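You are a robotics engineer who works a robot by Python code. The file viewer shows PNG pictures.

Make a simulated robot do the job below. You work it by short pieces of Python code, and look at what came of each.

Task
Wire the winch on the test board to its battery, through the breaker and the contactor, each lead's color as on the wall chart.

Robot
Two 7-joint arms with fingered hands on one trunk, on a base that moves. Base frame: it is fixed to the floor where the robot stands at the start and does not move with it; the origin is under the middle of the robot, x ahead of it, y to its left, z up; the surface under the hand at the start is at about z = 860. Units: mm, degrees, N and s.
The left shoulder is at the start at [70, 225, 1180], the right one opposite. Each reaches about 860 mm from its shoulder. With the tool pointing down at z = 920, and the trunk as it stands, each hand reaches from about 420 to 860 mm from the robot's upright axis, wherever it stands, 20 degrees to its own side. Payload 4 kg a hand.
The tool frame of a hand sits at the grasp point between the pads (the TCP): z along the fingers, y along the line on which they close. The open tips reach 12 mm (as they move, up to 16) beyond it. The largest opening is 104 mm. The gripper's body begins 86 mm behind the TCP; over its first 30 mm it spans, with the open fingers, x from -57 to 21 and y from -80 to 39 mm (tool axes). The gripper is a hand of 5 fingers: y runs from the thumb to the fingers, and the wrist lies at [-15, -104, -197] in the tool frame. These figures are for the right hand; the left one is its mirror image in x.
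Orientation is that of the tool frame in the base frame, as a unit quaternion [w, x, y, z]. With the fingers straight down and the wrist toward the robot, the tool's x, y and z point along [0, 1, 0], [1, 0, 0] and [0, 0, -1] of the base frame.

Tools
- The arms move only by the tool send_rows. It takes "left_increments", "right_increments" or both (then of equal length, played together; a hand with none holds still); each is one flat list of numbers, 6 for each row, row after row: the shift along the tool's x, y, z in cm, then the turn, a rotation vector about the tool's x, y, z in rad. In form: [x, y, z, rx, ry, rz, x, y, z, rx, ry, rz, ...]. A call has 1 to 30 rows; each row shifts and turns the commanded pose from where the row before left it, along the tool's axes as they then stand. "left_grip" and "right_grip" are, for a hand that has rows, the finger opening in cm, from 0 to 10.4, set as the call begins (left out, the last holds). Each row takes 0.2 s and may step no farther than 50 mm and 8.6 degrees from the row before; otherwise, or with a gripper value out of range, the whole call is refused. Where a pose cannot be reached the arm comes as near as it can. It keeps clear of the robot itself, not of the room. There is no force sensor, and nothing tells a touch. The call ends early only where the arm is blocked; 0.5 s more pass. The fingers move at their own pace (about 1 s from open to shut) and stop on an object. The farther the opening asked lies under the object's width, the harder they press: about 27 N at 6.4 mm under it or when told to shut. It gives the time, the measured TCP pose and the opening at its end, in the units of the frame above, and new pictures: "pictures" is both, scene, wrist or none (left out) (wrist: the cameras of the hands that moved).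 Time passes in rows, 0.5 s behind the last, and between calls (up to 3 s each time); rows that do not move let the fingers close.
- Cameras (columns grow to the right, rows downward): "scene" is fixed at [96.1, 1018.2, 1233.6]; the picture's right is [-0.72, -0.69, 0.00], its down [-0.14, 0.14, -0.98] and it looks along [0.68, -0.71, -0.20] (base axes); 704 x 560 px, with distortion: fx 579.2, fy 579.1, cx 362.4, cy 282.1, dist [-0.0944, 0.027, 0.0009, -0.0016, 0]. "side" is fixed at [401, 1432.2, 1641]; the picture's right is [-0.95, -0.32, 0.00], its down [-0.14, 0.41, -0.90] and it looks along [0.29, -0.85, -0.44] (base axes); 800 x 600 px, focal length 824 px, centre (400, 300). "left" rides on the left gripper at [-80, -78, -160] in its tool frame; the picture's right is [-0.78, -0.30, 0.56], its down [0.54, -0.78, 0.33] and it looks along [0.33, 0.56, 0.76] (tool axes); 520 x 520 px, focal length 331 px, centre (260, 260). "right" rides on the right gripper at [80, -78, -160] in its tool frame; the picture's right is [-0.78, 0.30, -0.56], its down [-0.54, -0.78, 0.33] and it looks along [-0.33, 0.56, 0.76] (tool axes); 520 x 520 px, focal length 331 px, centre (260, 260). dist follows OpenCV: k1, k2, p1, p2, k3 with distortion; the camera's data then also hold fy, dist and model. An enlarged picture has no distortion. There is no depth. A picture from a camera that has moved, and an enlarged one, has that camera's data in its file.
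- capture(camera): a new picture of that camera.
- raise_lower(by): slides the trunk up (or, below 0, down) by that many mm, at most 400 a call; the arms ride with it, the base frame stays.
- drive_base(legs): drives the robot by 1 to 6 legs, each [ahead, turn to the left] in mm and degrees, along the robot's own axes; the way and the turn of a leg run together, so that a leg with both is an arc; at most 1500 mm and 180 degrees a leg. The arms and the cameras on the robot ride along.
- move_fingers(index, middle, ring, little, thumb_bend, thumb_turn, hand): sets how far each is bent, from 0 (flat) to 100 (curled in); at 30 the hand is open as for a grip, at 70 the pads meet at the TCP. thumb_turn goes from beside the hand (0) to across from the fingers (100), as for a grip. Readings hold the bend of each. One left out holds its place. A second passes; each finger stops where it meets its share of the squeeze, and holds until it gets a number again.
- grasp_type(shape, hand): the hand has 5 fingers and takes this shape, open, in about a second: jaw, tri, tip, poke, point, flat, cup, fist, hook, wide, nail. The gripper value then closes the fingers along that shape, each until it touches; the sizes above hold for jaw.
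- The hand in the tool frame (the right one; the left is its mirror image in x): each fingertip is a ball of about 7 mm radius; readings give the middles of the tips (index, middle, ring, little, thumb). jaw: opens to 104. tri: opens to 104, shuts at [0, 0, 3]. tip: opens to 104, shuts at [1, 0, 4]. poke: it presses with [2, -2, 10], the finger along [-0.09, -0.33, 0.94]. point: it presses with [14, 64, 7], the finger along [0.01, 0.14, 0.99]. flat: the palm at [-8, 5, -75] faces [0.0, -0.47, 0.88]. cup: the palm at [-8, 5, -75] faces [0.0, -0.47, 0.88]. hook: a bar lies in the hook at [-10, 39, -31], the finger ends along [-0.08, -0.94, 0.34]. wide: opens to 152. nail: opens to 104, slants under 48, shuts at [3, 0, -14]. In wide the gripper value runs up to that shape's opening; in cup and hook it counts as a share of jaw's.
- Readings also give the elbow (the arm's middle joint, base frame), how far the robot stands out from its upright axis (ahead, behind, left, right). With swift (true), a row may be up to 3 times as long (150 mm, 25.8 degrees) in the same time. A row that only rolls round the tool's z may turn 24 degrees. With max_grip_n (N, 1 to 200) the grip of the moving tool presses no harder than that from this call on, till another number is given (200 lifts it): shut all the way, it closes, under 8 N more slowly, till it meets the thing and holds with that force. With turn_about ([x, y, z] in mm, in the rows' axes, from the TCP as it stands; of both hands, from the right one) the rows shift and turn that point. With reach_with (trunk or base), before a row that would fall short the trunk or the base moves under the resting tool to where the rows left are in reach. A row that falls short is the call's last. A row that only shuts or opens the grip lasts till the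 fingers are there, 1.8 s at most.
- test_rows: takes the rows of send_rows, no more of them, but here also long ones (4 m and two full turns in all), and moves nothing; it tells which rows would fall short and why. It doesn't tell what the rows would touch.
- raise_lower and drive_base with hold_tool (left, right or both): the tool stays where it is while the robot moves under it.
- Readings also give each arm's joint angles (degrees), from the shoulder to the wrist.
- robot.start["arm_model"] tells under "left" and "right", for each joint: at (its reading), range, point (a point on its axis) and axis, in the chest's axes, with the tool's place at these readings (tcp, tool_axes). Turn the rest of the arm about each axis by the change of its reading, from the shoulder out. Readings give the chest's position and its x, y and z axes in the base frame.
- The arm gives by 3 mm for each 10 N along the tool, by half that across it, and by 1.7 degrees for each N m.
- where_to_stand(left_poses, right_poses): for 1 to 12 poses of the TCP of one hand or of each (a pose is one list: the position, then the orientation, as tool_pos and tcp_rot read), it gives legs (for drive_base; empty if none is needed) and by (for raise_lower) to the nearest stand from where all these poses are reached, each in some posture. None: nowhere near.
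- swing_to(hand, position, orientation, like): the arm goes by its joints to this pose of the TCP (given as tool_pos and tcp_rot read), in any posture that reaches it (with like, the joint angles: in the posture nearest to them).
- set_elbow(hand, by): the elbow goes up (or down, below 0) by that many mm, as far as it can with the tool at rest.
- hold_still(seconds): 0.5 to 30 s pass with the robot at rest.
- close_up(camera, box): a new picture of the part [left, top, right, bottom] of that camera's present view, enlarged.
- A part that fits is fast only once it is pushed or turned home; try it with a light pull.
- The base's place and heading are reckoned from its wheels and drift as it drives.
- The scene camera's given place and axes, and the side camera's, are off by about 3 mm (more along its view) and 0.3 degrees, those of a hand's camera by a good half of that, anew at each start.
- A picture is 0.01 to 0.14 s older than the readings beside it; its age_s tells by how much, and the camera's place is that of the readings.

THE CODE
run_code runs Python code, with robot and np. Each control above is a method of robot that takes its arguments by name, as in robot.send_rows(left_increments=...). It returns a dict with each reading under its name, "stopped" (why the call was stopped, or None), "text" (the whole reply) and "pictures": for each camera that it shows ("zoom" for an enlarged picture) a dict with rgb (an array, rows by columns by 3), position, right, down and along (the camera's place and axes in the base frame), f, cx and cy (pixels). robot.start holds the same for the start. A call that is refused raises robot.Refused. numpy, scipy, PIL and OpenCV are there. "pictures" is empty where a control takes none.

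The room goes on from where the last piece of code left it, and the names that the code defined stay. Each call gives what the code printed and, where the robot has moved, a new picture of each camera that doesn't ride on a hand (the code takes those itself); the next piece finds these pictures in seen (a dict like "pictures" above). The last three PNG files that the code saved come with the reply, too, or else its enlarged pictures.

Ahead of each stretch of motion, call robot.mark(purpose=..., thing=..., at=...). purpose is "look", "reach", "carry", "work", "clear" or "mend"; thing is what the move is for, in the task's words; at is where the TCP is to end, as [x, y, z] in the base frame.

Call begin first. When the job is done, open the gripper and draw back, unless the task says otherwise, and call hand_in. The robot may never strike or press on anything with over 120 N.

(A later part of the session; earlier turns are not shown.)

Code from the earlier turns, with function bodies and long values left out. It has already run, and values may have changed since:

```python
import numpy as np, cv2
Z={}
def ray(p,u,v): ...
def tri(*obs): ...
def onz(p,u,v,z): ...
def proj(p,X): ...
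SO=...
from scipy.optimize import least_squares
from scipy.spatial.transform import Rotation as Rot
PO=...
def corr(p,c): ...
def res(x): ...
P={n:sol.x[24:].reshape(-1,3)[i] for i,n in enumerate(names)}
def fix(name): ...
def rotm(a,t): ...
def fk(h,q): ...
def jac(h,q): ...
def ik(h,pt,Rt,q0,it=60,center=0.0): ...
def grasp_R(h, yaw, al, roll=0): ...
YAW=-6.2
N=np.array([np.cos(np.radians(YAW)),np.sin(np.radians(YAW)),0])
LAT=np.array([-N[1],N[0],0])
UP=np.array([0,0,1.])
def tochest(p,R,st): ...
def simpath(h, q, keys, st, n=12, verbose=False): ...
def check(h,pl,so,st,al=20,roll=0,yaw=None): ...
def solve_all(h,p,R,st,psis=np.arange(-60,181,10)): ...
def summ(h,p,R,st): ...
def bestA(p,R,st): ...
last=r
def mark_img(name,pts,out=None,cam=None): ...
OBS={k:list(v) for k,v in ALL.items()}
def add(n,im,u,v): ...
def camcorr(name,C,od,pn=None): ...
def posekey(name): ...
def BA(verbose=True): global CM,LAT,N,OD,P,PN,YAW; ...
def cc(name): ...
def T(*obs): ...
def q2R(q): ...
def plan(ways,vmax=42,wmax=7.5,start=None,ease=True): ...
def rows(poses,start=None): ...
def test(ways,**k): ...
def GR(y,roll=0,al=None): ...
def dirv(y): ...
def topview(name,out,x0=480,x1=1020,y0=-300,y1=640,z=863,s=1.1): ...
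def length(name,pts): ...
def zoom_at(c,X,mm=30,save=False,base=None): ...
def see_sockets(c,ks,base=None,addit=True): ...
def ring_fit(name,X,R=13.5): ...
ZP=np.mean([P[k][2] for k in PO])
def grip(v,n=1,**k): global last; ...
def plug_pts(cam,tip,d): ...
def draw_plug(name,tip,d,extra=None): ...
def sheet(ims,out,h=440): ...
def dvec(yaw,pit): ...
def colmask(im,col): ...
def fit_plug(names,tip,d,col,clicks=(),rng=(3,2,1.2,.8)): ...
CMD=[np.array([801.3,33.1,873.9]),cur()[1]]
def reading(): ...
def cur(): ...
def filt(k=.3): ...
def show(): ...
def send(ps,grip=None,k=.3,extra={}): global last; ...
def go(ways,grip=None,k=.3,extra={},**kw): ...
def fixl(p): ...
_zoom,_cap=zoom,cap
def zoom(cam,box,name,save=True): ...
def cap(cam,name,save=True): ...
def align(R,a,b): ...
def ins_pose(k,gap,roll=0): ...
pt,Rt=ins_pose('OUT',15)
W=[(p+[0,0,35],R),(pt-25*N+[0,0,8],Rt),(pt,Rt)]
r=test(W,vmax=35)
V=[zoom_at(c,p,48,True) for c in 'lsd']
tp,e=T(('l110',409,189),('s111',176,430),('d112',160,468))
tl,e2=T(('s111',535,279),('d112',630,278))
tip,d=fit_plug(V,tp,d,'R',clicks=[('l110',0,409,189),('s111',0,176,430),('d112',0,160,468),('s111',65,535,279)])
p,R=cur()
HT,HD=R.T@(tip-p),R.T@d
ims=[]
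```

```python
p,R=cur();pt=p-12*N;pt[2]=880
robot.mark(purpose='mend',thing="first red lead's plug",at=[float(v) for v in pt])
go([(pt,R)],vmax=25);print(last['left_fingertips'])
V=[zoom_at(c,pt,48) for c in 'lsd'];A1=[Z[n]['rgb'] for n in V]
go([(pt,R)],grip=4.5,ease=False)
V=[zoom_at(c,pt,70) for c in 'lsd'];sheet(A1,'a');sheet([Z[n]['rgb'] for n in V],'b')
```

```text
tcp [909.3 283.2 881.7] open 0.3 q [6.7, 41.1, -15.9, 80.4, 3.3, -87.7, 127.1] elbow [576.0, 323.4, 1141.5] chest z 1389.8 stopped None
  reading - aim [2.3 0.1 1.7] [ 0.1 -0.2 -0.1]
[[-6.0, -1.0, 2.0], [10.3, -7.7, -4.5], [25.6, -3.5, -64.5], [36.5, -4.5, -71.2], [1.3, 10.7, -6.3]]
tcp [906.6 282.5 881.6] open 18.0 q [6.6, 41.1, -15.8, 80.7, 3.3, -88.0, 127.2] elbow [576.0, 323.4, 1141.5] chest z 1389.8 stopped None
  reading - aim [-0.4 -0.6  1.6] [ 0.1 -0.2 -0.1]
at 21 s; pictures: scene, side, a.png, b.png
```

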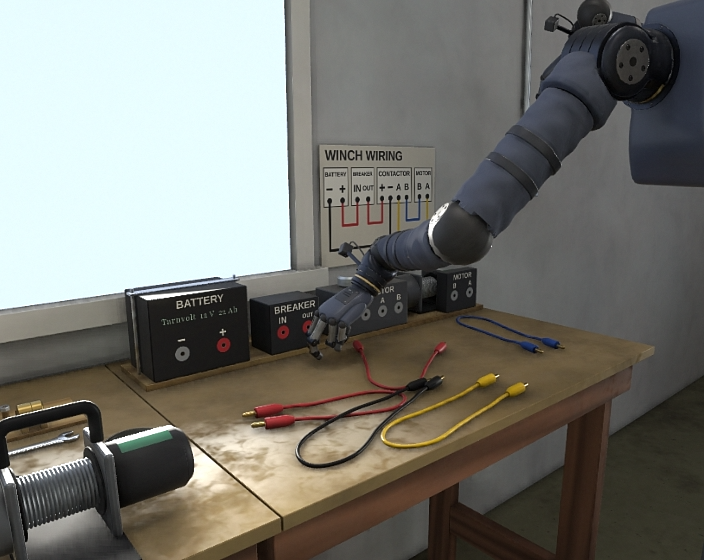

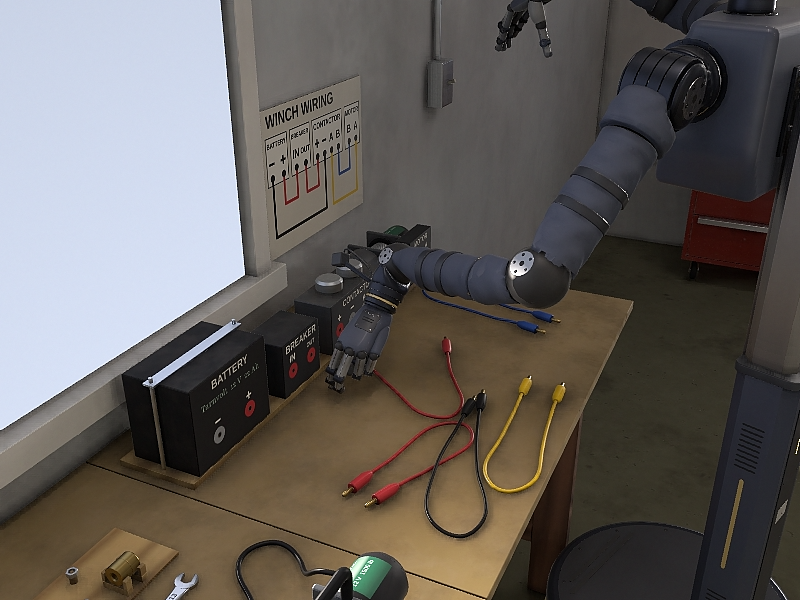

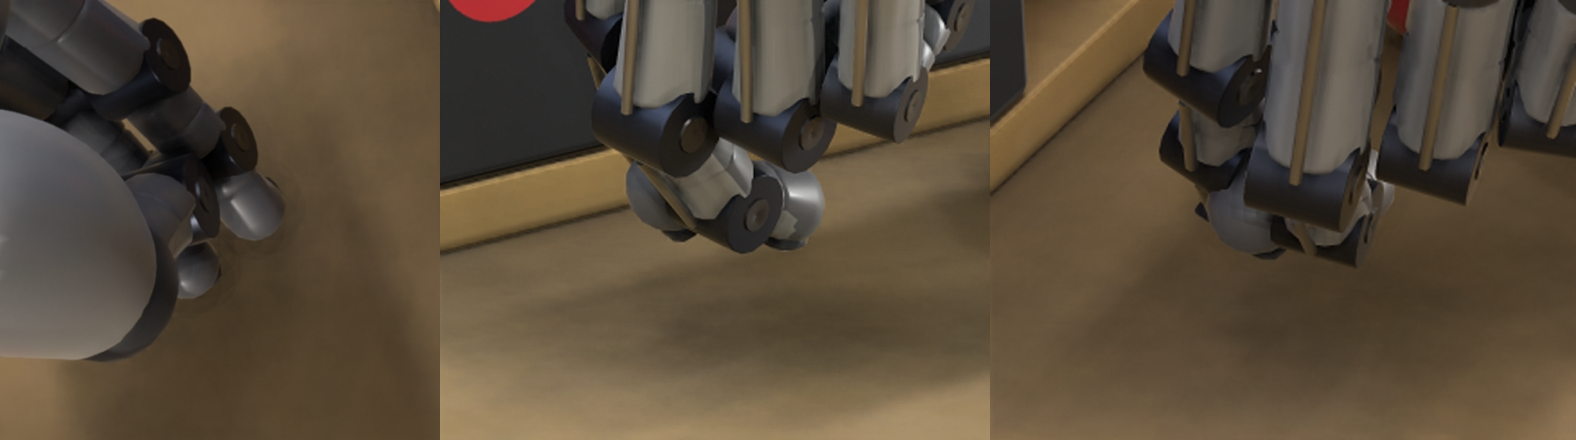

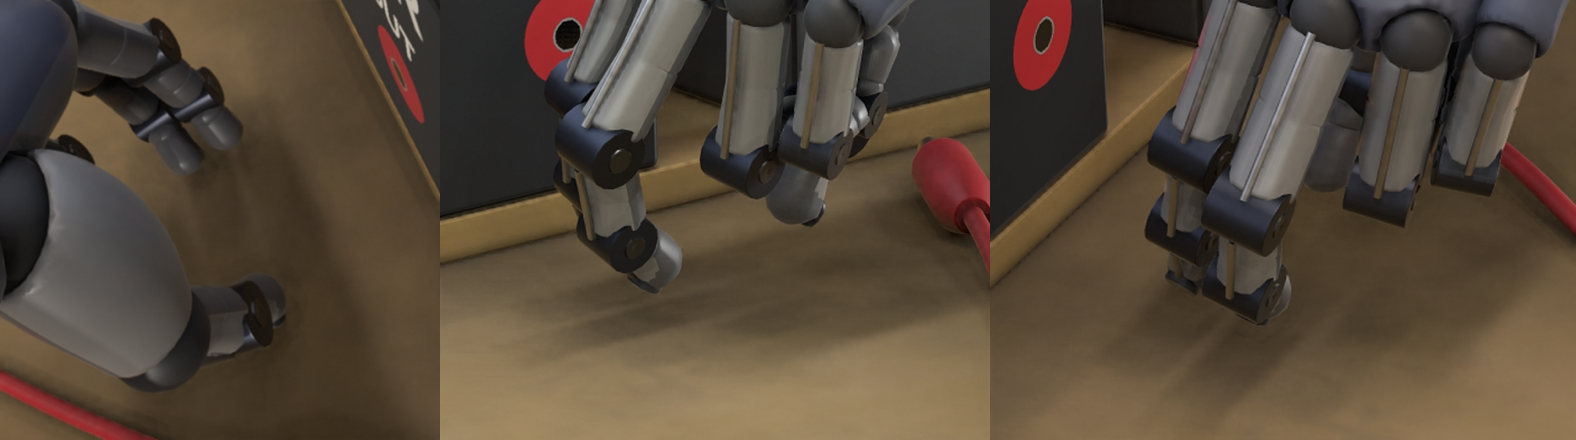

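```python
a=zoom_at('s',np.array([880,200,869.]),60,True);print(a)
zoom('side',[200,230,640,560],'d11',save=False);topview('d11','top');cap('left','l30')
r=robot.capture(camera='left');print(r.get('left_opening'))
```

```text
s119
None
at 21 s; pictures: s119.png, top.png, l30.png
```

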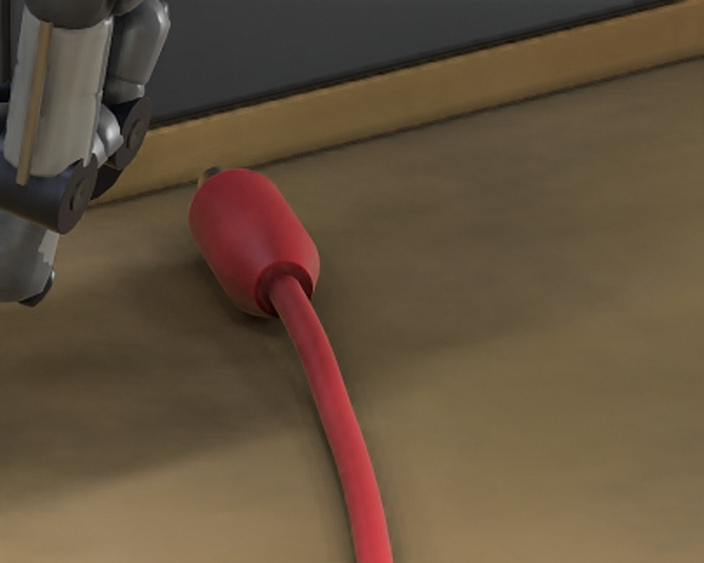

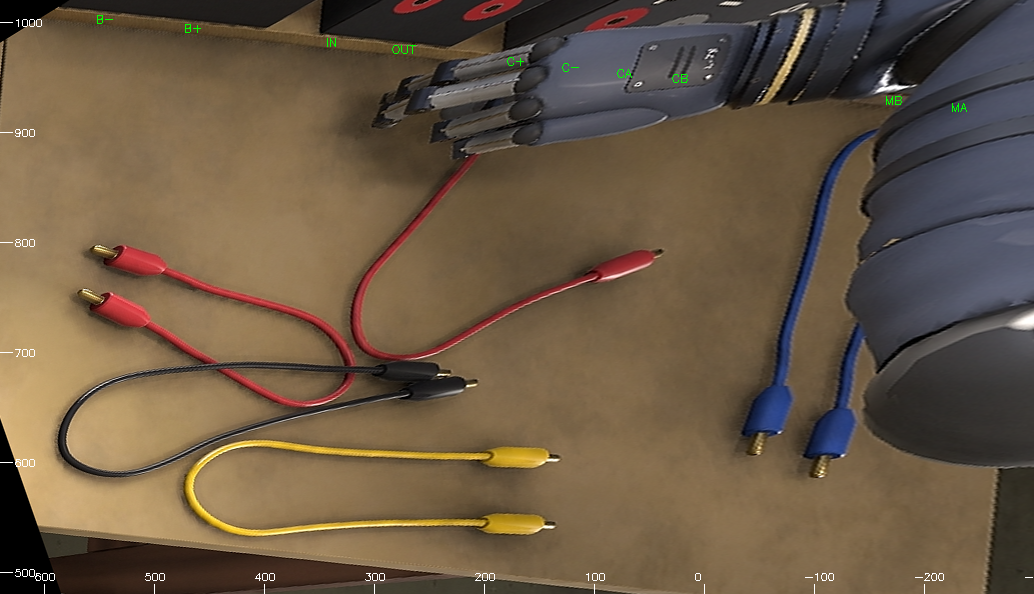

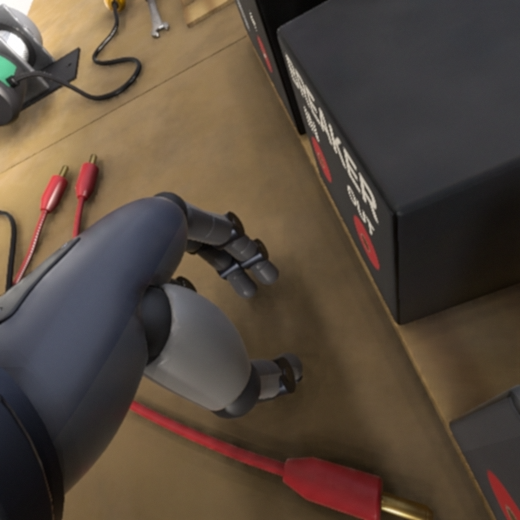

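```python
zoom('left',[270,370,450,520],'l31',False)
tl,e=T(('l30',284,469),('s119',284,288));tp=onz(cc('l30'),432,515,869.1);print(tl,e,tp,np.linalg.norm(tp-tl))
d=(tp-tl);d[2]=0;d/=np.linalg.norm(d)
tip,d=fit_plug(['l31','s119'],tl+65*d,d,'R',clicks=[('l30',65,284,469),('s119',65,284,288)])
sheet([draw_plug(n,tip,d) for n in ['l31','s119']],'fit');print((P['C+']-tip)@N)
```

```text
[885.2 213.5 869.5] [1.6, 1.6] [940.  178.6 869.1] 64.9842881909037
tip [939.7 178.3 871.1] yaw -34.3 pitch -3.8 inliers {'l31': 34, 's119': 19}
21.091625739139168
at 21 s; pictures: fit.png
```

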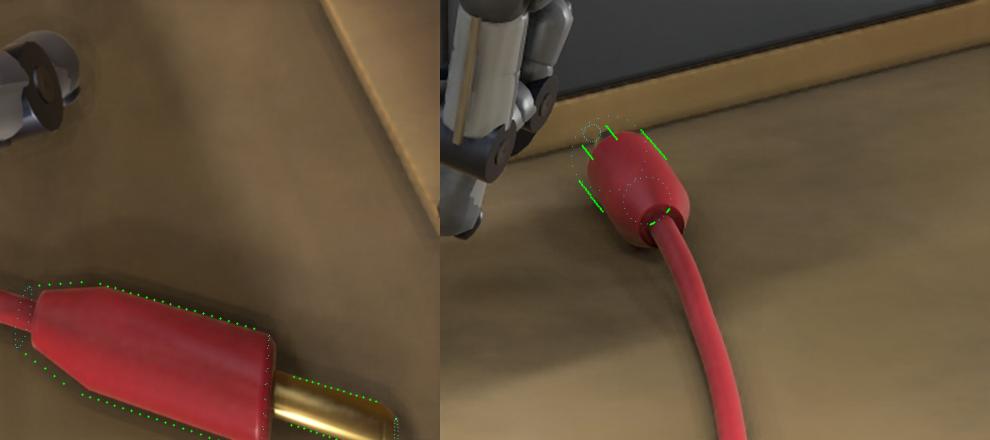

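```python
see_sockets('l',['OUT','IN','C+','B+'],base='l30',addit=False)
a=zoom_at('l',P['OUT'],35,base='l30');b=zoom_at('l',P['R2a_p'],80,base='l30');
im=Z[b]['rgb'].copy()
for k in ('R2a_p','R2a_t','R2b_p','R2b_t'):
    u,v=proj(cc(b),P[k]);cv2.drawMarker(im,(int(u),int(v)),(0,255,0),0,9,1)
p,R=cur();c=zoom_at('s',p,45);d_=zoom_at('d',p,45)
last=robot.capture(camera='left') and last
sheet([draw_plug(a,tip,d,P['OUT']),im],'a');sheet([Z[c]['rgb'],Z[d_]['rgb']],'b',560)
print(onz(cc('s119'),284,288,869.1),onz(cc('l30'),284,469,869.1),CMD[0],reading()[0],a,b,c,d_)
```

```text
l OUT [2.64 2.28] 13.67 58 True
l IN [2.19 1.68] 13.77 53 True
C+ out of view
l B+ [2.11 0.45] 14.07 31 False
[885.5 211.  869.1] [886.3 214.7 869.1] [906.9 283.  880.5] [906.6 282.5 881.6] l123 l124 s125 d126
at 21 s; pictures: a.png, b.png
```

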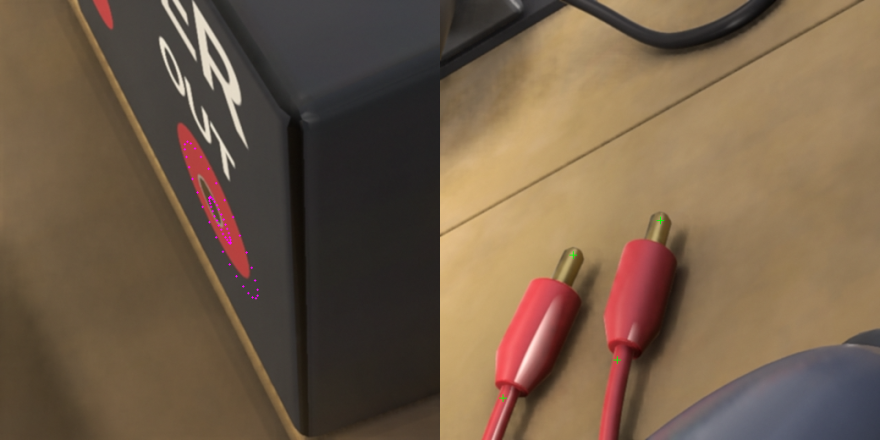

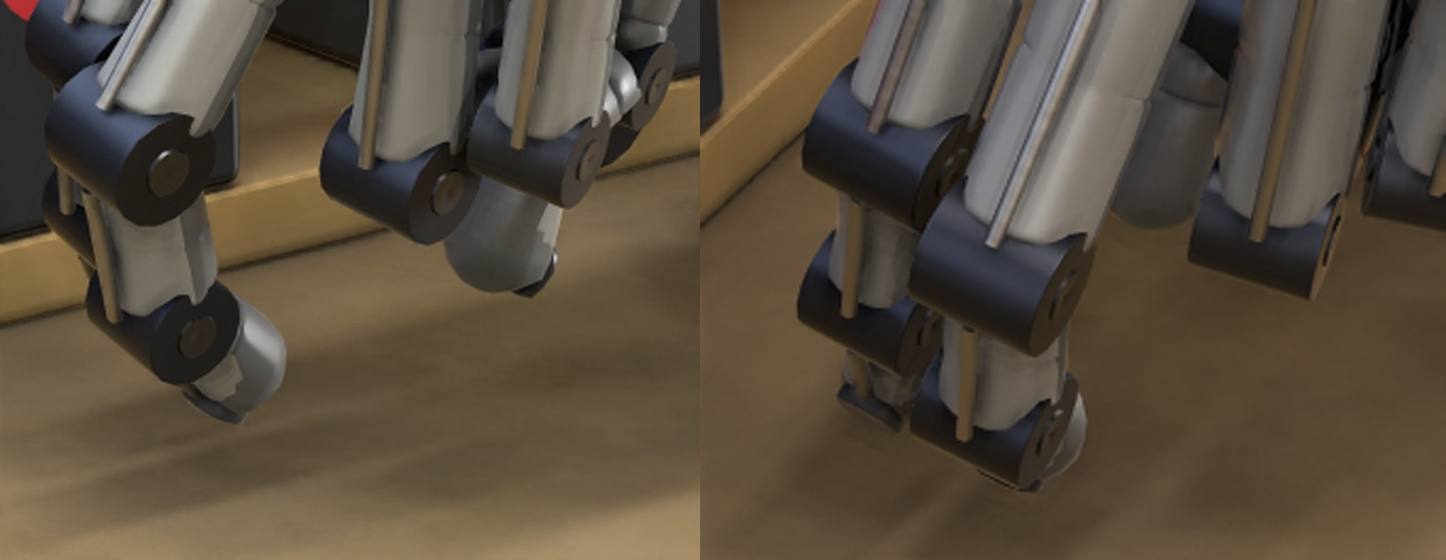

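```python
see_sockets('l',['OUT','IN'],base='l30')
add('R2a_p','l124',(659-440)*520/440,214*520/440);add('R2b_p','l124',(575-440)*520/440,249*520/440)
import inspect
PNS=np.array([.7,.7,.7,.1,.1,.1])
def BA(verbose=True):
    global CM,OD,P,PN,YAW,N,LAT,ZP
    nm=list(OBS);ims=sorted({o[0] for v in OBS.values() for o in v});keys=sorted({posekey(i) for i in ims if i[0] in 'lr'});ki={i:keys.index(posekey(i)) for i in ims if i[0] in 'lr'}
    def unpack(x):return x[:24].reshape(4,6),x[24:27],x[27:27+6*len(keys)].reshape(-1,6),x[27+6*len(keys):].reshape(-1,3)
    so=[i for i,n in enumerate(nm) if n in SO];pl=[i for i,n in enumerate(nm) if n in PO]
    def res(x,det=False):
        C,od,pn,X=unpack(x);cams={i:camcorr(i,C,od,pn[ki[i]] if i in ki else None) for i in ims};r=[];dd=[]
        for i,n in enumerate(nm):
            for im,u,v in OBS[n]:
                p=cams[im];dist=(X[i]-p['position'])@p['along'];e=(proj(p,X[i])-[u,v])*dist/p['f']
                r+=list(e/np.hypot(0.12 if n not in PO else 0.7,0.4*dist/p['f']));dd.append((n,im,e))
        if det:return dd
        for k in range(4):
            s=1 if k<2 else .6
            r+=list(C[k,:3]/(2.5*s))+list(C[k,3:]/(0.25*s))
        r+=list(od/[10,10,1])+list((pn/PNS).ravel())
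        r+=list((X[so,2]-X[so,2].mean())/0.15)+list((X[pl,2]-X[pl,2].mean())/0.7)+[(X[so,2].mean()-X[pl,2].mean()-46)/0.5]
        c=np.polyfit(X[so,1],X[so,0],1);r+=list((X[so,0]-np.polyval(c,X[so,1]))/0.15)
        return np.array(r)
    x0=np.r_[CM.ravel(),OD,np.concatenate([PN.get(k,np.zeros(6)) for k in keys]),np.array([P[n] for n in nm]).ravel()]
    s=least_squares(res,x0,max_nfev=8);CM,OD,pn,X=unpack(s.x);P={n:X[i] for i,n in enumerate(nm)};PN=dict(zip(keys,pn));ZP=X[pl,2].mean()
    c=np.polyfit(X[so,1],X[so,0],1);YAW=-np.degrees(np.arctan(c[0]));N=dirv(YAW);LAT=np.array([-N[1],N[0],0])
    with np.printoptions(precision=2):
        print('rms',np.sqrt(np.mean(s.fun**2)),'od',OD,'yaw',YAW,'ZP',ZP,'left mount',CM[2])
        if verbose:
            for k in keys:print(k[0],[int(v) for v in k[1:]],PN[k])
            print([(n,im,np.round(e,1).tolist()) for n,im,e in res(s.x,True) if np.linalg.norm(e)>1.3]);print({n:np.round(P[n],1).tolist() for n in SO})
BA()
tl=onz(cc('l30'),284,469,ZP);tp=onz(cc('l30'),432,515,ZP);print(tl,tp,onz(cc('s119'),284,288,ZP))
AL=20;d=(tp-tl)/np.linalg.norm(tp-tl);y=np.degrees(np.arctan2(d[1],d[0]));g=tl+27*d
p,R=cur();W=[(p+[-5,-5,28],R),(g-15*N+[0,0,45],GR(y))]
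robot.mark(purpose='mend',thing="first red lead's plug",at=[float(v) for v in g+[0,0,2]])
r=test(W,vmax=35)
if 'every row' in r['text']:
    go(W,vmax=35);last=robot.grasp_type(shape='tip',hand='left');print(last['left_fingertips'],last['left_bend'],filt())
    cap('left','l32')
```

```text
l OUT [2.62 2.35] 13.71 52 True
l IN [2.14 1.62] 13.75 54 True
rms 0.4808126400409088 od [3.79 3.39 0.28] yaw -5.885108761484911 ZP 869.3177462335201 left mount [-1.46  1.68  2.01  0.12  0.08 -0.02]
l [344, 283, 1342] [ 0.53  0.1  -0.42  0.02  0.01 -0.05]
l [714, 9, 1094] [ 0.07  0.17  0.31  0.   -0.03  0.01]
l [714, 86, 1553] [ 0.07  0.28 -0.32 -0.08  0.03  0.03]
l [943, 202, 1055] [-0.16 -0.46  0.08  0.    0.01 -0.02]
r [442, 33, 1320] [-0.26 -0.32  0.12 -0.01 -0.01  0.01]
[]
{'B-': [997.8, 547.5, 915.4], 'B+': [989.5, 467.8, 915.5], 'IN': [976.2, 338.3, 915.4], 'OUT': [970.0, 278.6, 915.4], 'C+': [959.3, 174.0, 915.4], 'C-': [954.1, 124.2, 915.4], 'CA': [949.1, 74.5, 915.4], 'CB': [943.9, 24.5, 915.4], 'MB': [923.8, -169.5, 915.4], 'MA': [917.7, -229.3, 915.4]}
[884.8 213.4 869.3] [938.4 177.4 869.3] [884.5 212.9 869.3]
8 every row is in reach
left fingertips at the last pose, as now bent (base frame): [[917.0, 219.0, 914.0], [903.0, 229.0, 908.0], [854.0, 218.0, 958.0], [842.0, 224.0, 961.0], [877.0, 175.0, 912.0]]
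tcp [889.8 201.8 914.3] open 42.6 q [-3.8, 48.9, -19.6, 100.9, 2.0, -74.1, 118.8] elbow [544.9, 368.1, 1164.6] chest z 1389.3 stopped None
  reading - aim [-2.5  1.9 -0. ] [ 0.3  0.3 -0.1]
[[-0.2, 57.8, 2.9], [9.0, -2.3, -44.3], [25.1, -7.4, -54.5], [35.9, -7.7, -61.5], [-0.4, -58.6, 2.2]] [32.0, 91.0, 95.0, 96.0, 35.0, 98.0] (array([-1.3,  0.8,  0.2]), array([0.1, 0.2, 0. ]))
at 24 s; pictures: scene, side, l32.png
```

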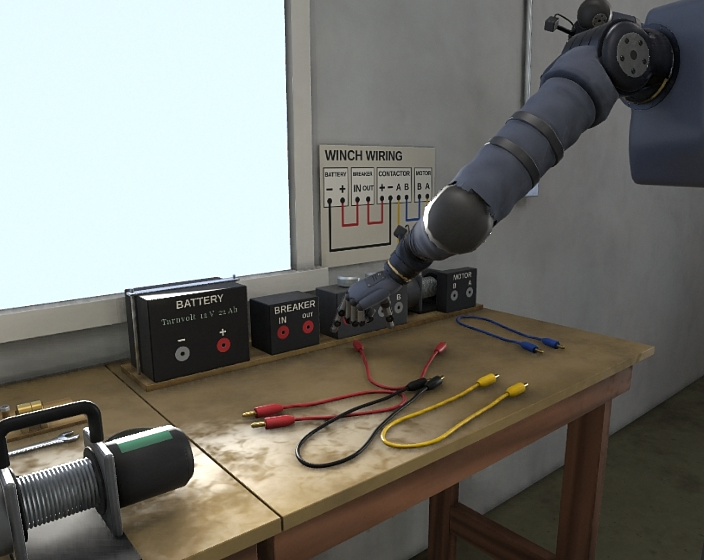

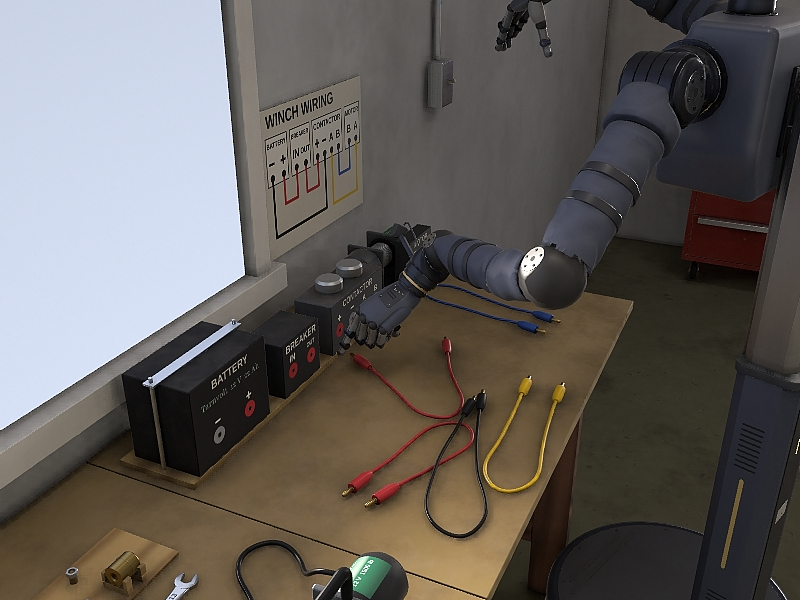

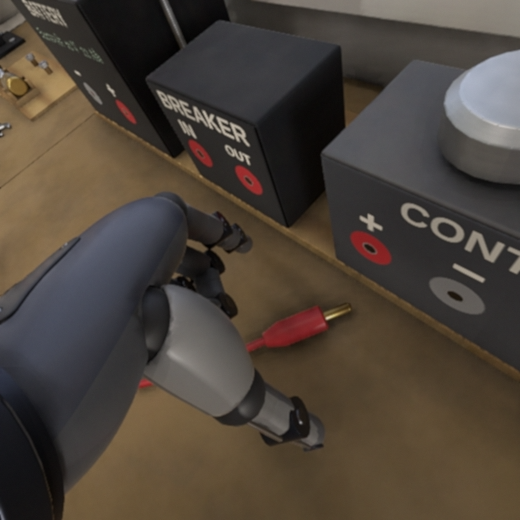

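```python
see_sockets('l',['OUT','IN','C+','C-','B+'],base='l32');BA()
V=[zoom_at('l',tl+32*d,45,base='l32'),zoom_at('s',tl+32*d,45),zoom_at('d',tl+32*d,45)]
def fit_plug(names,tip,d,col,clicks=(),rng=(3,2,1.2,.8),flat=False):
    x=np.r_[tip,np.degrees(np.arctan2(d[1],d[0])),np.degrees(np.arcsin(d[2]))];x0=x.copy();cams={n:cc(n) for n in set(names)|{c[0] for c in clicks}}
    IM={n:cv2.GaussianBlur(Z[n]['rgb'].astype('f4'),(0,0),1.2) for n in names};MK={n:colmask(IM[n],col).astype('f4') for n in names}
    for rg_ in rng:
        meas=[]
        for n in names:
            cam=cams[n];H,Wd=IM[n].shape[:2]
            for i,(X,nr,part) in enumerate(plug_pts(cam,x[:3],dvec(*x[3:]))):
                t=np.arange(-rg_-.9,rg_+.91,.1);uv=np.array([proj(cam,X+nr*k) for k in (t[0],t[-1])])-.5
                if uv.min()<1 or uv[:,0].max()>Wd-2 or uv[:,1].max()>H-2:continue
                u=np.linspace(uv[0,0],uv[1,0],len(t)).astype('f4')[None];v=np.linspace(uv[0,1],uv[1,1],len(t)).astype('f4')[None]
                s=cv2.remap(IM[n],u,v,cv2.INTER_LINEAR)[0];m=cv2.remap(MK[n],u,v,cv2.INTER_LINEAR)[0]
                gq=np.linalg.norm(np.log(s[12:-6]+15)-np.log(s[6:-12]+15),axis=1)
                if part>0:gq=gq*np.clip(m[1:-17]-m[17:-1],0,1)
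                else:
                    gold=np.clip(((s[:,1]+5)/(s[:,2]+5)-1.25)/.3,0,1)*((s[:,0]+5)/(s[:,1]+5)<1.6);gq=gq*np.maximum(gold[1:-17],.3)
                j=gq.argmax()
                if gq[j]>.18 and 0<j<len(gq)-1:meas.append((n,i,np.array([u[0,j+9],v[0,j+9]])+.5))
        def res(y):
            pp={n:plug_pts(cams[n],y[:3],dvec(*y[3:])) for n in names};r=[]
            for n,i,uv in meas:
                X,nr,part=pp[n][i];a=proj(cams[n],X);e=proj(cams[n],X+nr)-a;r.append((uv-a)@e/(e@e)/.4)
            for n,s,u,v in clicks:
                X=y[:3]-s*dvec(*y[3:]);k=((X-cams[n]['position'])@cams[n]['along'])/cams[n]['f'];r+=list((proj(cams[n],X)-[u,v])*k/.35)*3
            r=np.r_[r,(y-x0)/[4,4,4,8,8],((y[:3]-x0[:3])@dvec(*x0[3:]))/2.]
            return np.r_[r,[(y[2]-ZP)/.3,y[4]/.3]*10] if flat else r
        f=least_squares(res,x,loss='soft_l1' if rg_>1 else 'cauchy');x=f.x
    cnt={n:int(sum(1 for k,mm in enumerate(meas) if mm[0]==n and abs(f.fun[k])<1.5)) for n in names}
    print('tip',x[:3],'yaw %.1f pitch %.1f'%tuple(x[3:]),'inliers',cnt)
    return x[:3],dvec(*x[3:])
tip,d=fit_plug(V,tl+65*d,d,'R',flat=True);sheet([draw_plug(n,tip,d) for n in V],'fit',500)
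```

```text
l OUT [-1.33  2.21] 13.48 72 True
l IN [-1.54  2.3 ] 13.46 72 True
l C+ [-0.67  1.9 ] 13.5 72 True
l C- [-0.49  1.79] 13.49 72 True
l B+ [-3.06  2.54] 13.49 62 True
rms 0.4787051390197512 od [3.95 3.05 0.28] yaw -5.892565959330509 ZP 869.7925124767369 left mount [-1.59  1.7   2.06  0.12  0.08 -0.03]
l [344, 283, 1342] [ 0.51  0.11 -0.37  0.02  0.   -0.05]
l [714, 9, 1094] [ 0.05  0.07  0.56 -0.   -0.05 -0.01]
l [714, 86, 1553] [ 0.03  0.23 -0.26 -0.07  0.04  0.02]
l [865, 122, 1092] [-0.09  0.28 -0.68 -0.02  0.03  0.04]
l [943, 202, 1055] [-0.01 -0.6   0.37  0.02 -0.01 -0.02]
r [442, 33, 1320] [-0.26 -0.29  0.14 -0.01 -0.01  0.01]
[]
{'B-': [997.8, 547.2, 915.9], 'B+': [989.5, 467.5, 915.9], 'IN': [976.2, 338.2, 915.9], 'OUT': [970.0, 278.4, 915.9], 'C+': [959.3, 173.9, 915.9], 'C-': [954.1, 124.1, 915.9], 'CA': [949.1, 74.5, 915.9], 'CB': [943.9, 24.5, 915.9], 'MB': [923.8, -169.4, 915.9], 'MA': [917.6, -229.2, 915.9]}
tip [950.3 170.  869.7] yaw -32.5 pitch 0.1 inliers {'l134': 48, 's135': 38, 'd136': 55}
at 32 s; pictures: fit.png
```

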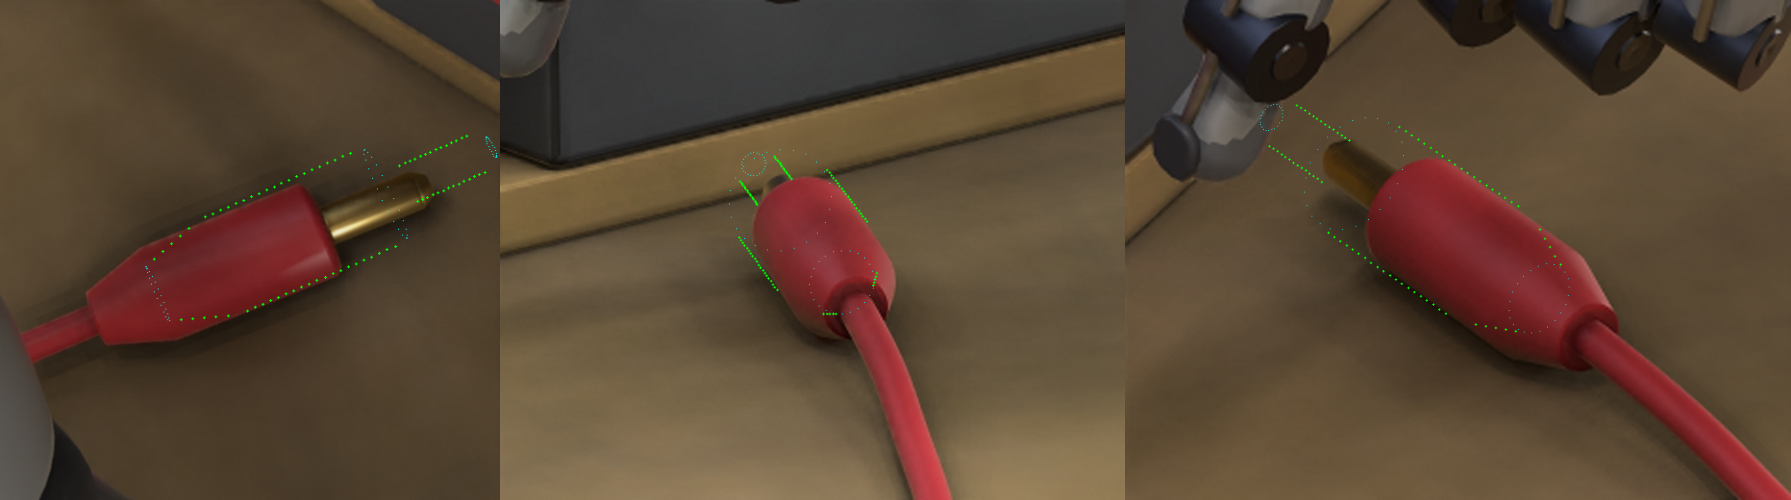

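```python
def projv(cam,X):
    D=np.atleast_2d(X)-cam['position'];w=D@cam['along']
    return np.c_[cam['cx']+cam['f']*(D@cam['right'])/w,cam['cy']+cam['f']*(D@cam['down'])/w]
def outline(cam,tip,d):
    """rows: s, radial offset(3), 2D normal(2), part, weight"""
    out=[];k=cam['f']/((tip-30*d-cam['position'])@cam['along'])
    ax=(proj(cam,tip)-proj(cam,tip-65*d));fs=np.linalg.norm(ax)/k/65;ax/=np.linalg.norm(ax);lt=np.array([-ax[1],ax[0]])
    a=np.cross(d,UP);a/=np.linalg.norm(a);b=np.cross(d,a);th=np.linspace(0,2*np.pi,180,endpoint=False);U=np.cos(th)[:,None]*a+np.sin(th)[:,None]*b
    body=np.vstack([projv(cam,tip-s*d+r*U[::6]) for s,r in((21,8.8),(53,9),(65,5.2))]).astype('f4');hull=cv2.convexHull(body)
    for X,n,part in plug_pts(cam,tip,d):
        s=(tip-X)@d;uv=proj(cam,X);ins=cv2.pointPolygonTest(hull,(float(uv[0]),float(uv[1])),True)/k
        if (part==0 and ins>-1.5) or (part==2 and ins>.4):continue
        e=proj(cam,X+n)-uv;n2=lt*np.sign(e@lt)
        if part==2:n2=n2-ax*.317/max(fs,.4);n2/=np.linalg.norm(n2)
        out.append(np.r_[s,X-(tip-s*d),n2,min(part,1),1])
    for s,r,sg,part,ex in((20.7,8.4,1,1,4.6),(0.1,2.0,1,0,-1),(65,5.0,-1,1,3.9)):
        uv=projv(cam,tip-s*d+r*U);c=proj(cam,tip-s*d);la=(uv-c)@lt/k;al_=(uv-c)@ax*sg
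        for t in ([-7,-6.2,-5.4,5.4,6.2,7] if r>8 else [-1,-.5,0,.5,1] if r<3 else []):
            m=np.abs(la-t)<.35
            if not m.any():continue
            j=np.where(m)[0][al_[m].argmax()];tg=uv[(j+2)%180]-uv[j-2];n2=np.array([-tg[1],tg[0]]);n2/=np.linalg.norm(n2)+1e-9
            if abs(n2@ax)<.5:n2=ax
            n2=n2*np.sign(n2@ax)*sg
            if part==0 and cv2.pointPolygonTest(hull,(float(uv[j,0]),float(uv[j,1])),True)/k>-1.5:continue
            out.append(np.r_[s,r*U[j],n2,part,1])
    return np.array(out),k
def fit_plug(names,tip,d,col,clicks=(),rng=(3,2,1.2,.8),flat=False,quiet=False):
    x=np.r_[tip,np.degrees(np.arctan2(d[1],d[0])),np.degrees(np.arcsin(d[2]))];x0=x.copy();cams={n:cc(n) for n in set(names)|{c[0] for c in clicks}}
    IM={n:cv2.GaussianBlur(Z[n]['rgb'].astype('f4'),(0,0),1.2) for n in names};MK={n:colmask(IM[n],col).astype('f4') for n in names}
    for rg_ in rng:
        meas={};dd=dvec(*x[3:])
        for n in names:
            cam=cams[n];H,Wd=IM[n].shape[:2];O,k=outline(cam,x[:3],dd);uv0=projv(cam,x[:3]-O[:,:1]*dd+O[:,1:4]);keep=[]
            for o,c in zip(O,uv0):
                t=np.arange(-rg_-.9,rg_+.91,.1)*k;u=(c[0]-.5+t*o[4]).astype('f4')[None];v=(c[1]-.5+t*o[5]).astype('f4')[None]
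                if min(u.min(),v.min())<1 or u.max()>Wd-2 or v.max()>H-2:continue
                s=cv2.remap(IM[n],u,v,cv2.INTER_LINEAR)[0];m=cv2.remap(MK[n],u,v,cv2.INTER_LINEAR)[0]
                gq=np.linalg.norm(np.sqrt(s[12:-6]+5)-np.sqrt(s[6:-12]+5),axis=1)/5
                if o[6]>0:gq=gq*np.clip(m[1:-17]-m[17:-1],0,1)
                else:
                    gold=np.clip(((s[:,1]+5)/(s[:,2]+5)-1.25)/.3,0,1)*((s[:,0]+5)/(s[:,1]+5)<1.6);gq=gq*np.maximum(gold[1:-17],.3)*(s[17:-1].max(1)<170)*(s[1:-17].max(1)<200)
                j=gq.argmax()
                if gq[j]>.12 and 0<j<len(gq)-1:keep.append(np.r_[o,u[0,j+9]+.5,v[0,j+9]+.5])
            meas[n]=(np.array(keep).reshape(-1,10),k)
        def res(y,det=False):
            r=[];dy=dvec(*y[3:])
            for n,(M,k) in meas.items():r.append(((M[:,8:]-projv(cams[n],y[:3]-M[:,:1]*dy+M[:,1:4]))*M[:,4:6]).sum(1)/k/.4)
            if det:return r
            for n,s,u,v in clicks:
                X=y[:3]-s*dy;k=((X-cams[n]['position'])@cams[n]['along'])/cams[n]['f'];r.append(np.tile((proj(cams[n],X)-[u,v])*k/.35,4))
            r.append((y-x0)/[3,3,3,8,8])
            if flat:r.append(np.tile([(y[2]-ZP)/.3,y[4]/.3],10))
            return np.concatenate(r)
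        f=least_squares(res,x,loss='soft_l1' if rg_>2.5 else 'cauchy');x=f.x
    if not quiet:print('tip',x[:3],'yaw %.1f pitch %.1f'%tuple(x[3:]),'inliers',{n:int((np.abs(r)<1.5).sum()) for n,r in zip(meas,res(x,True))})
    return x[:3],dvec(*x[3:])
tip,d=fit_plug(V,tl+65*dirv(y),dirv(y),'R',flat=True);sheet([draw_plug(n,tip,d) for n in V],'fit',500)
```

```text
tip [938.7 175.2 869.5] yaw -34.8 pitch 0.1 inliers {'l134': 75, 's135': 52, 'd136': 57}
at 32 s; pictures: fit.png
```

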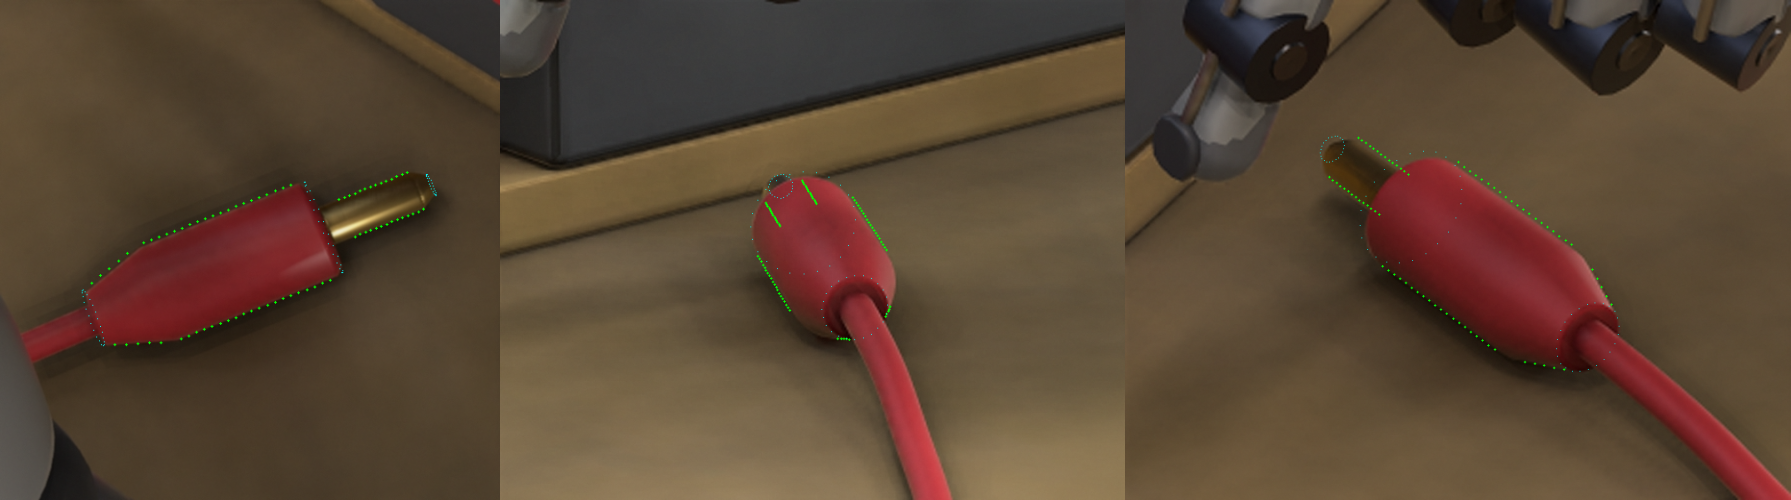

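```python
PIN=np.array([0,0,4.])
def grasp_pose(tip,d,s=38,dz=-.8,roll=0,al=None):
    y=np.degrees(np.arctan2(d[1],d[0]));R=GR(y,roll,al);c=tip-s*d;c[2]=ZP+dz;return c-R@PIN,R
pg,Rg=grasp_pose(tip,d);p,R=cur()
go([(pg+[0,0,22],Rg),(pg,Rg)],grip=3.4,vmax=12);print(last['left_fingertips'])
def draw_tips(im,n,idx=(0,4)):
    p,R=cur()
    for i in idx:
        X=p+R@np.array(last['left_fingertips'][i]);u,v=proj(cc(n),X);cv2.circle(im,(int(u),int(v)),int(7*cc(n)['f']/((X-cc(n)['position'])@cc(n)['along'])),(255,255,0),1)
    return im
V=[zoom_at(c,pg,45) for c in 'lsd'];sheet([draw_tips(draw_plug(n,tip,d),n) for n in V],'fit',500)
```

```text
tcp [907.5 196.9 872.5] open 31.4 q [0.2, 44.4, -22.9, 90.4, -1.1, -67.1, 118.8] elbow [551.7, 344.2, 1150.4] chest z 1389.4 stopped None
  reading - aim [ 1.1 -0.8 -0.3] [-0.2 -0.2  0.4]
[[0.2, 22.0, 4.1], [8.3, -4.3, -47.3], [25.7, -7.0, -55.6], [35.9, -7.7, -61.5], [0.4, -22.0, 3.2]]
at 36 s; pictures: scene, side, fit.png
```

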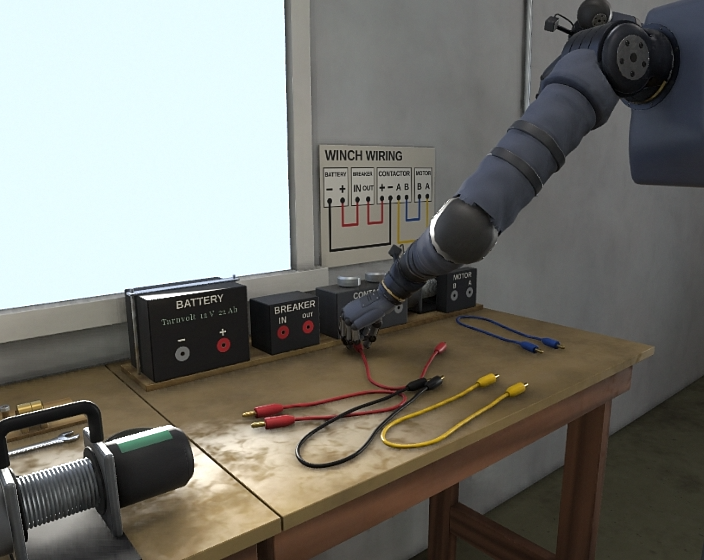

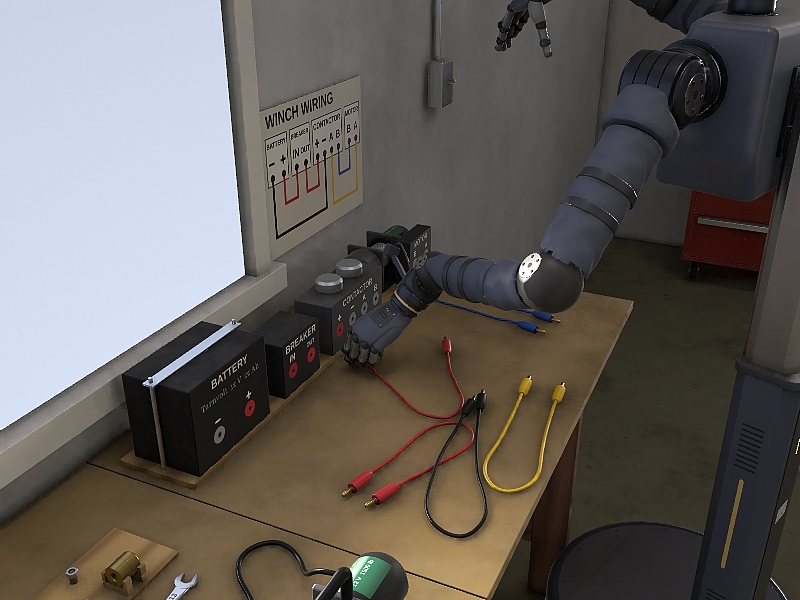

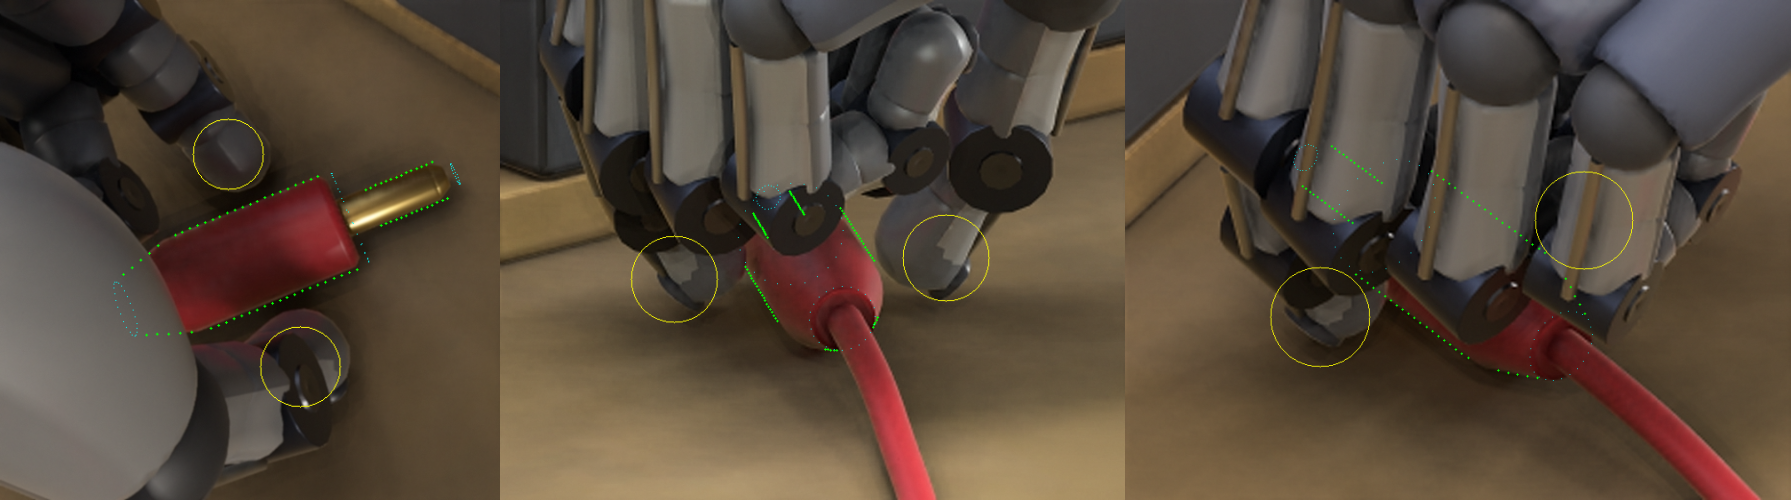

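```python
r=robot.test_rows(left_increments=[0.]*6);print(r['text']);print([k for k in r])
a=zoom_at('s',pg,30,True);b=zoom_at('l',pg,35,True);print(last['text'])
```

```text
every row is in reach
left fingertips at the last pose, as now bent (base frame): [[922.0, 215.0, 869.0], [885.0, 208.0, 914.0], [869.0, 216.0, 916.0], [858.0, 222.0, 919.0], [896.0, 179.0, 870.0]]
['stopped', 'text', 'every row is in reach', 'left fingertips at the last pose, as now bent (base frame)', 'pictures']
t: 35.7
left_tool_pos: [907.5, 196.9, 872.5]
left_tcp_rot: [0.168, 0.291, 0.94, -0.052]
left_opening: 31.4
left_shape: tip
left_bend: [58.0, 93.0, 95.0, 96.0, 58.0, 100.0]
left_fingertips: [[0.2, 22.0, 4.1], [8.3, -4.3, -47.3], [25.7, -7.0, -55.6], [35.9, -7.7, -61.5], [0.4, -22.0, 3.2]]
left_joint angles: [0.2, 44.4, -22.9, 90.4, -1.1, -67.1, 118.8]
left_elbow: [551.7, 344.2, 1150.4]
right_tool_pos: [733.4, -288.7, 1368.2]
right_tcp_rot: [0.001, 0.841, 0.54, 0.0]
right_opening: 103.7
right_shape: jaw
right_bend: [30.0, 30.0, 30.0, 30.0, 30.0, 97.0]
right_fingertips: [[6.5, 57.8, 2.8], [-10.5, 59.5, 4.2], [-27.5, 58.1, -0.6], [-42.7, 57.0, -19.3], [0.1, -59.1, 2.2]]
right_joint angles: [100.7, 25.5, -70.3, 105.8, -111.1, 103.2, -106.3]
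right_elbow: [475.9, -500.2, 1451.4]
left joints allow a turn about the tool's z of: [360.0, -160.0]
trunk travel left (down, up): [-885.0, 55.0]
robot x, y, heading: [287.6, -30.1, -24.2]
stands out: [594.0, 270.0, 527.0, 419.0]
chest position: [284.1, -28.5, 1389.4]
chest axes: [[0.9095, -0.4156, -0.0001], [0.4156, 0.9095, -0.0002], [0.0002, 0.0001, 1.0]]
at 36 s; pictures: scene, side, s140.png, l141.png
```

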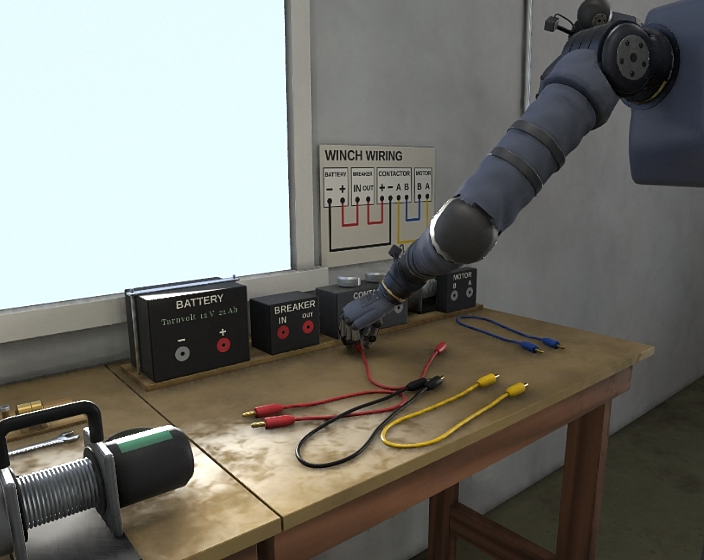

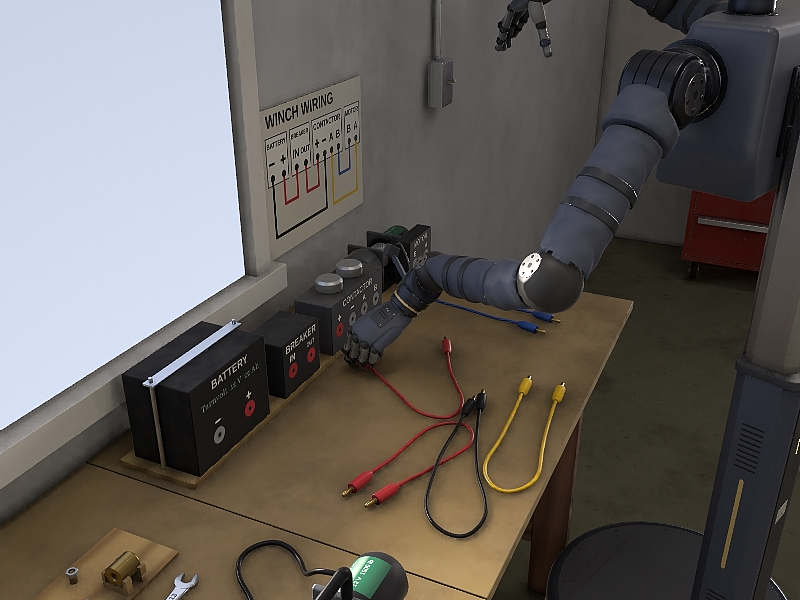

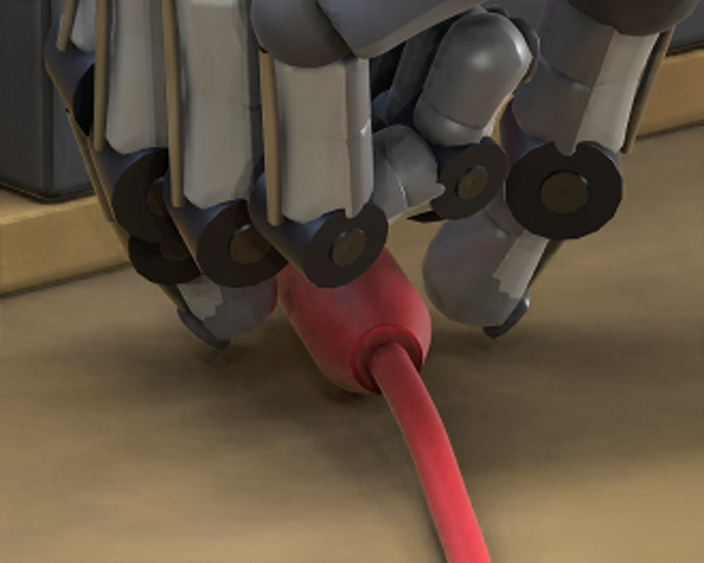

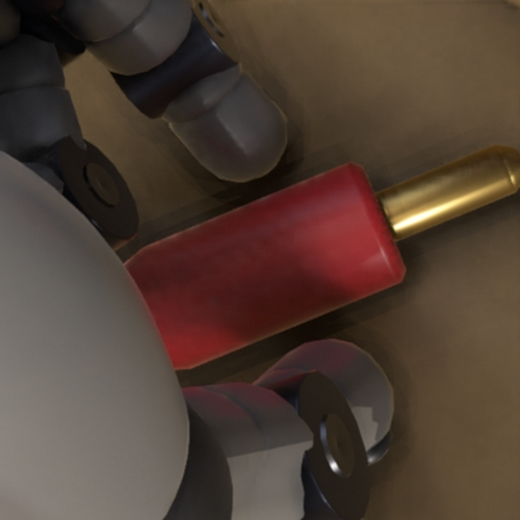

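```python
def onplane(name,u,v,X,n):
    c,dd=ray(cc(name),u,v);return c+dd*((X-c)@n)/(dd@n)
c0=tip-38*d;lt=np.cross(UP,d)
for nm_,u,v in(('thumb',478,272),('index',228,290),('tnail',495,337),('inail',222,348)):
    X=onplane('s140',u,v,c0,d);print(nm_,round((X-c0)@lt,1),round(X[2],1))
def grip(v,n=1,**k):
    global last
    last=robot.send_rows(left_increments=[0.]*6*n,left_grip=v,**k);filt(.2);show();print(last['left_fingertips'],last['left_bend'],last['t'])
grip(0.0,max_grip_n=12)
V=[zoom_at(c,pg,42) for c in 'lsd'];tip2,d2=fit_plug(V,tip,d,'R');sheet([draw_tips(draw_plug(n,tip2,d2),n) for n in V],'fit',500)
p,R=cur();HT,HD=R.T@(tip2-p),R.T@d2;print(HT,HD*100)
```

```text
thumb -18.5 872.4
index 17.5 872.1
tnail -20.9 862.6
inail 18.4 863.6
tcp [907.2 197.  872.6] open 12.7 q [0.2, 44.4, -22.9, 90.4, -1.1, -67.1, 118.8] elbow [551.7, 344.2, 1150.4] chest z 1389.4 stopped None
[[-0.6, 11.7, 3.7], [9.5, -3.2, -50.8], [25.5, -8.1, -59.9], [35.7, -7.9, -65.5], [-0.2, -14.1, 2.4]] [65.0, 96.0, 98.0, 99.0, 65.0, 100.0] 37.2
tip [937.4 175.6 867.1] yaw -34.8 pitch -2.8 inliers {'l142': 57, 's143': 22, 'd144': 24}
[-33.3  -0.5  18.1] [-92.1  -0.3  39. ]
at 37 s; pictures: scene, side, fit.png
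```

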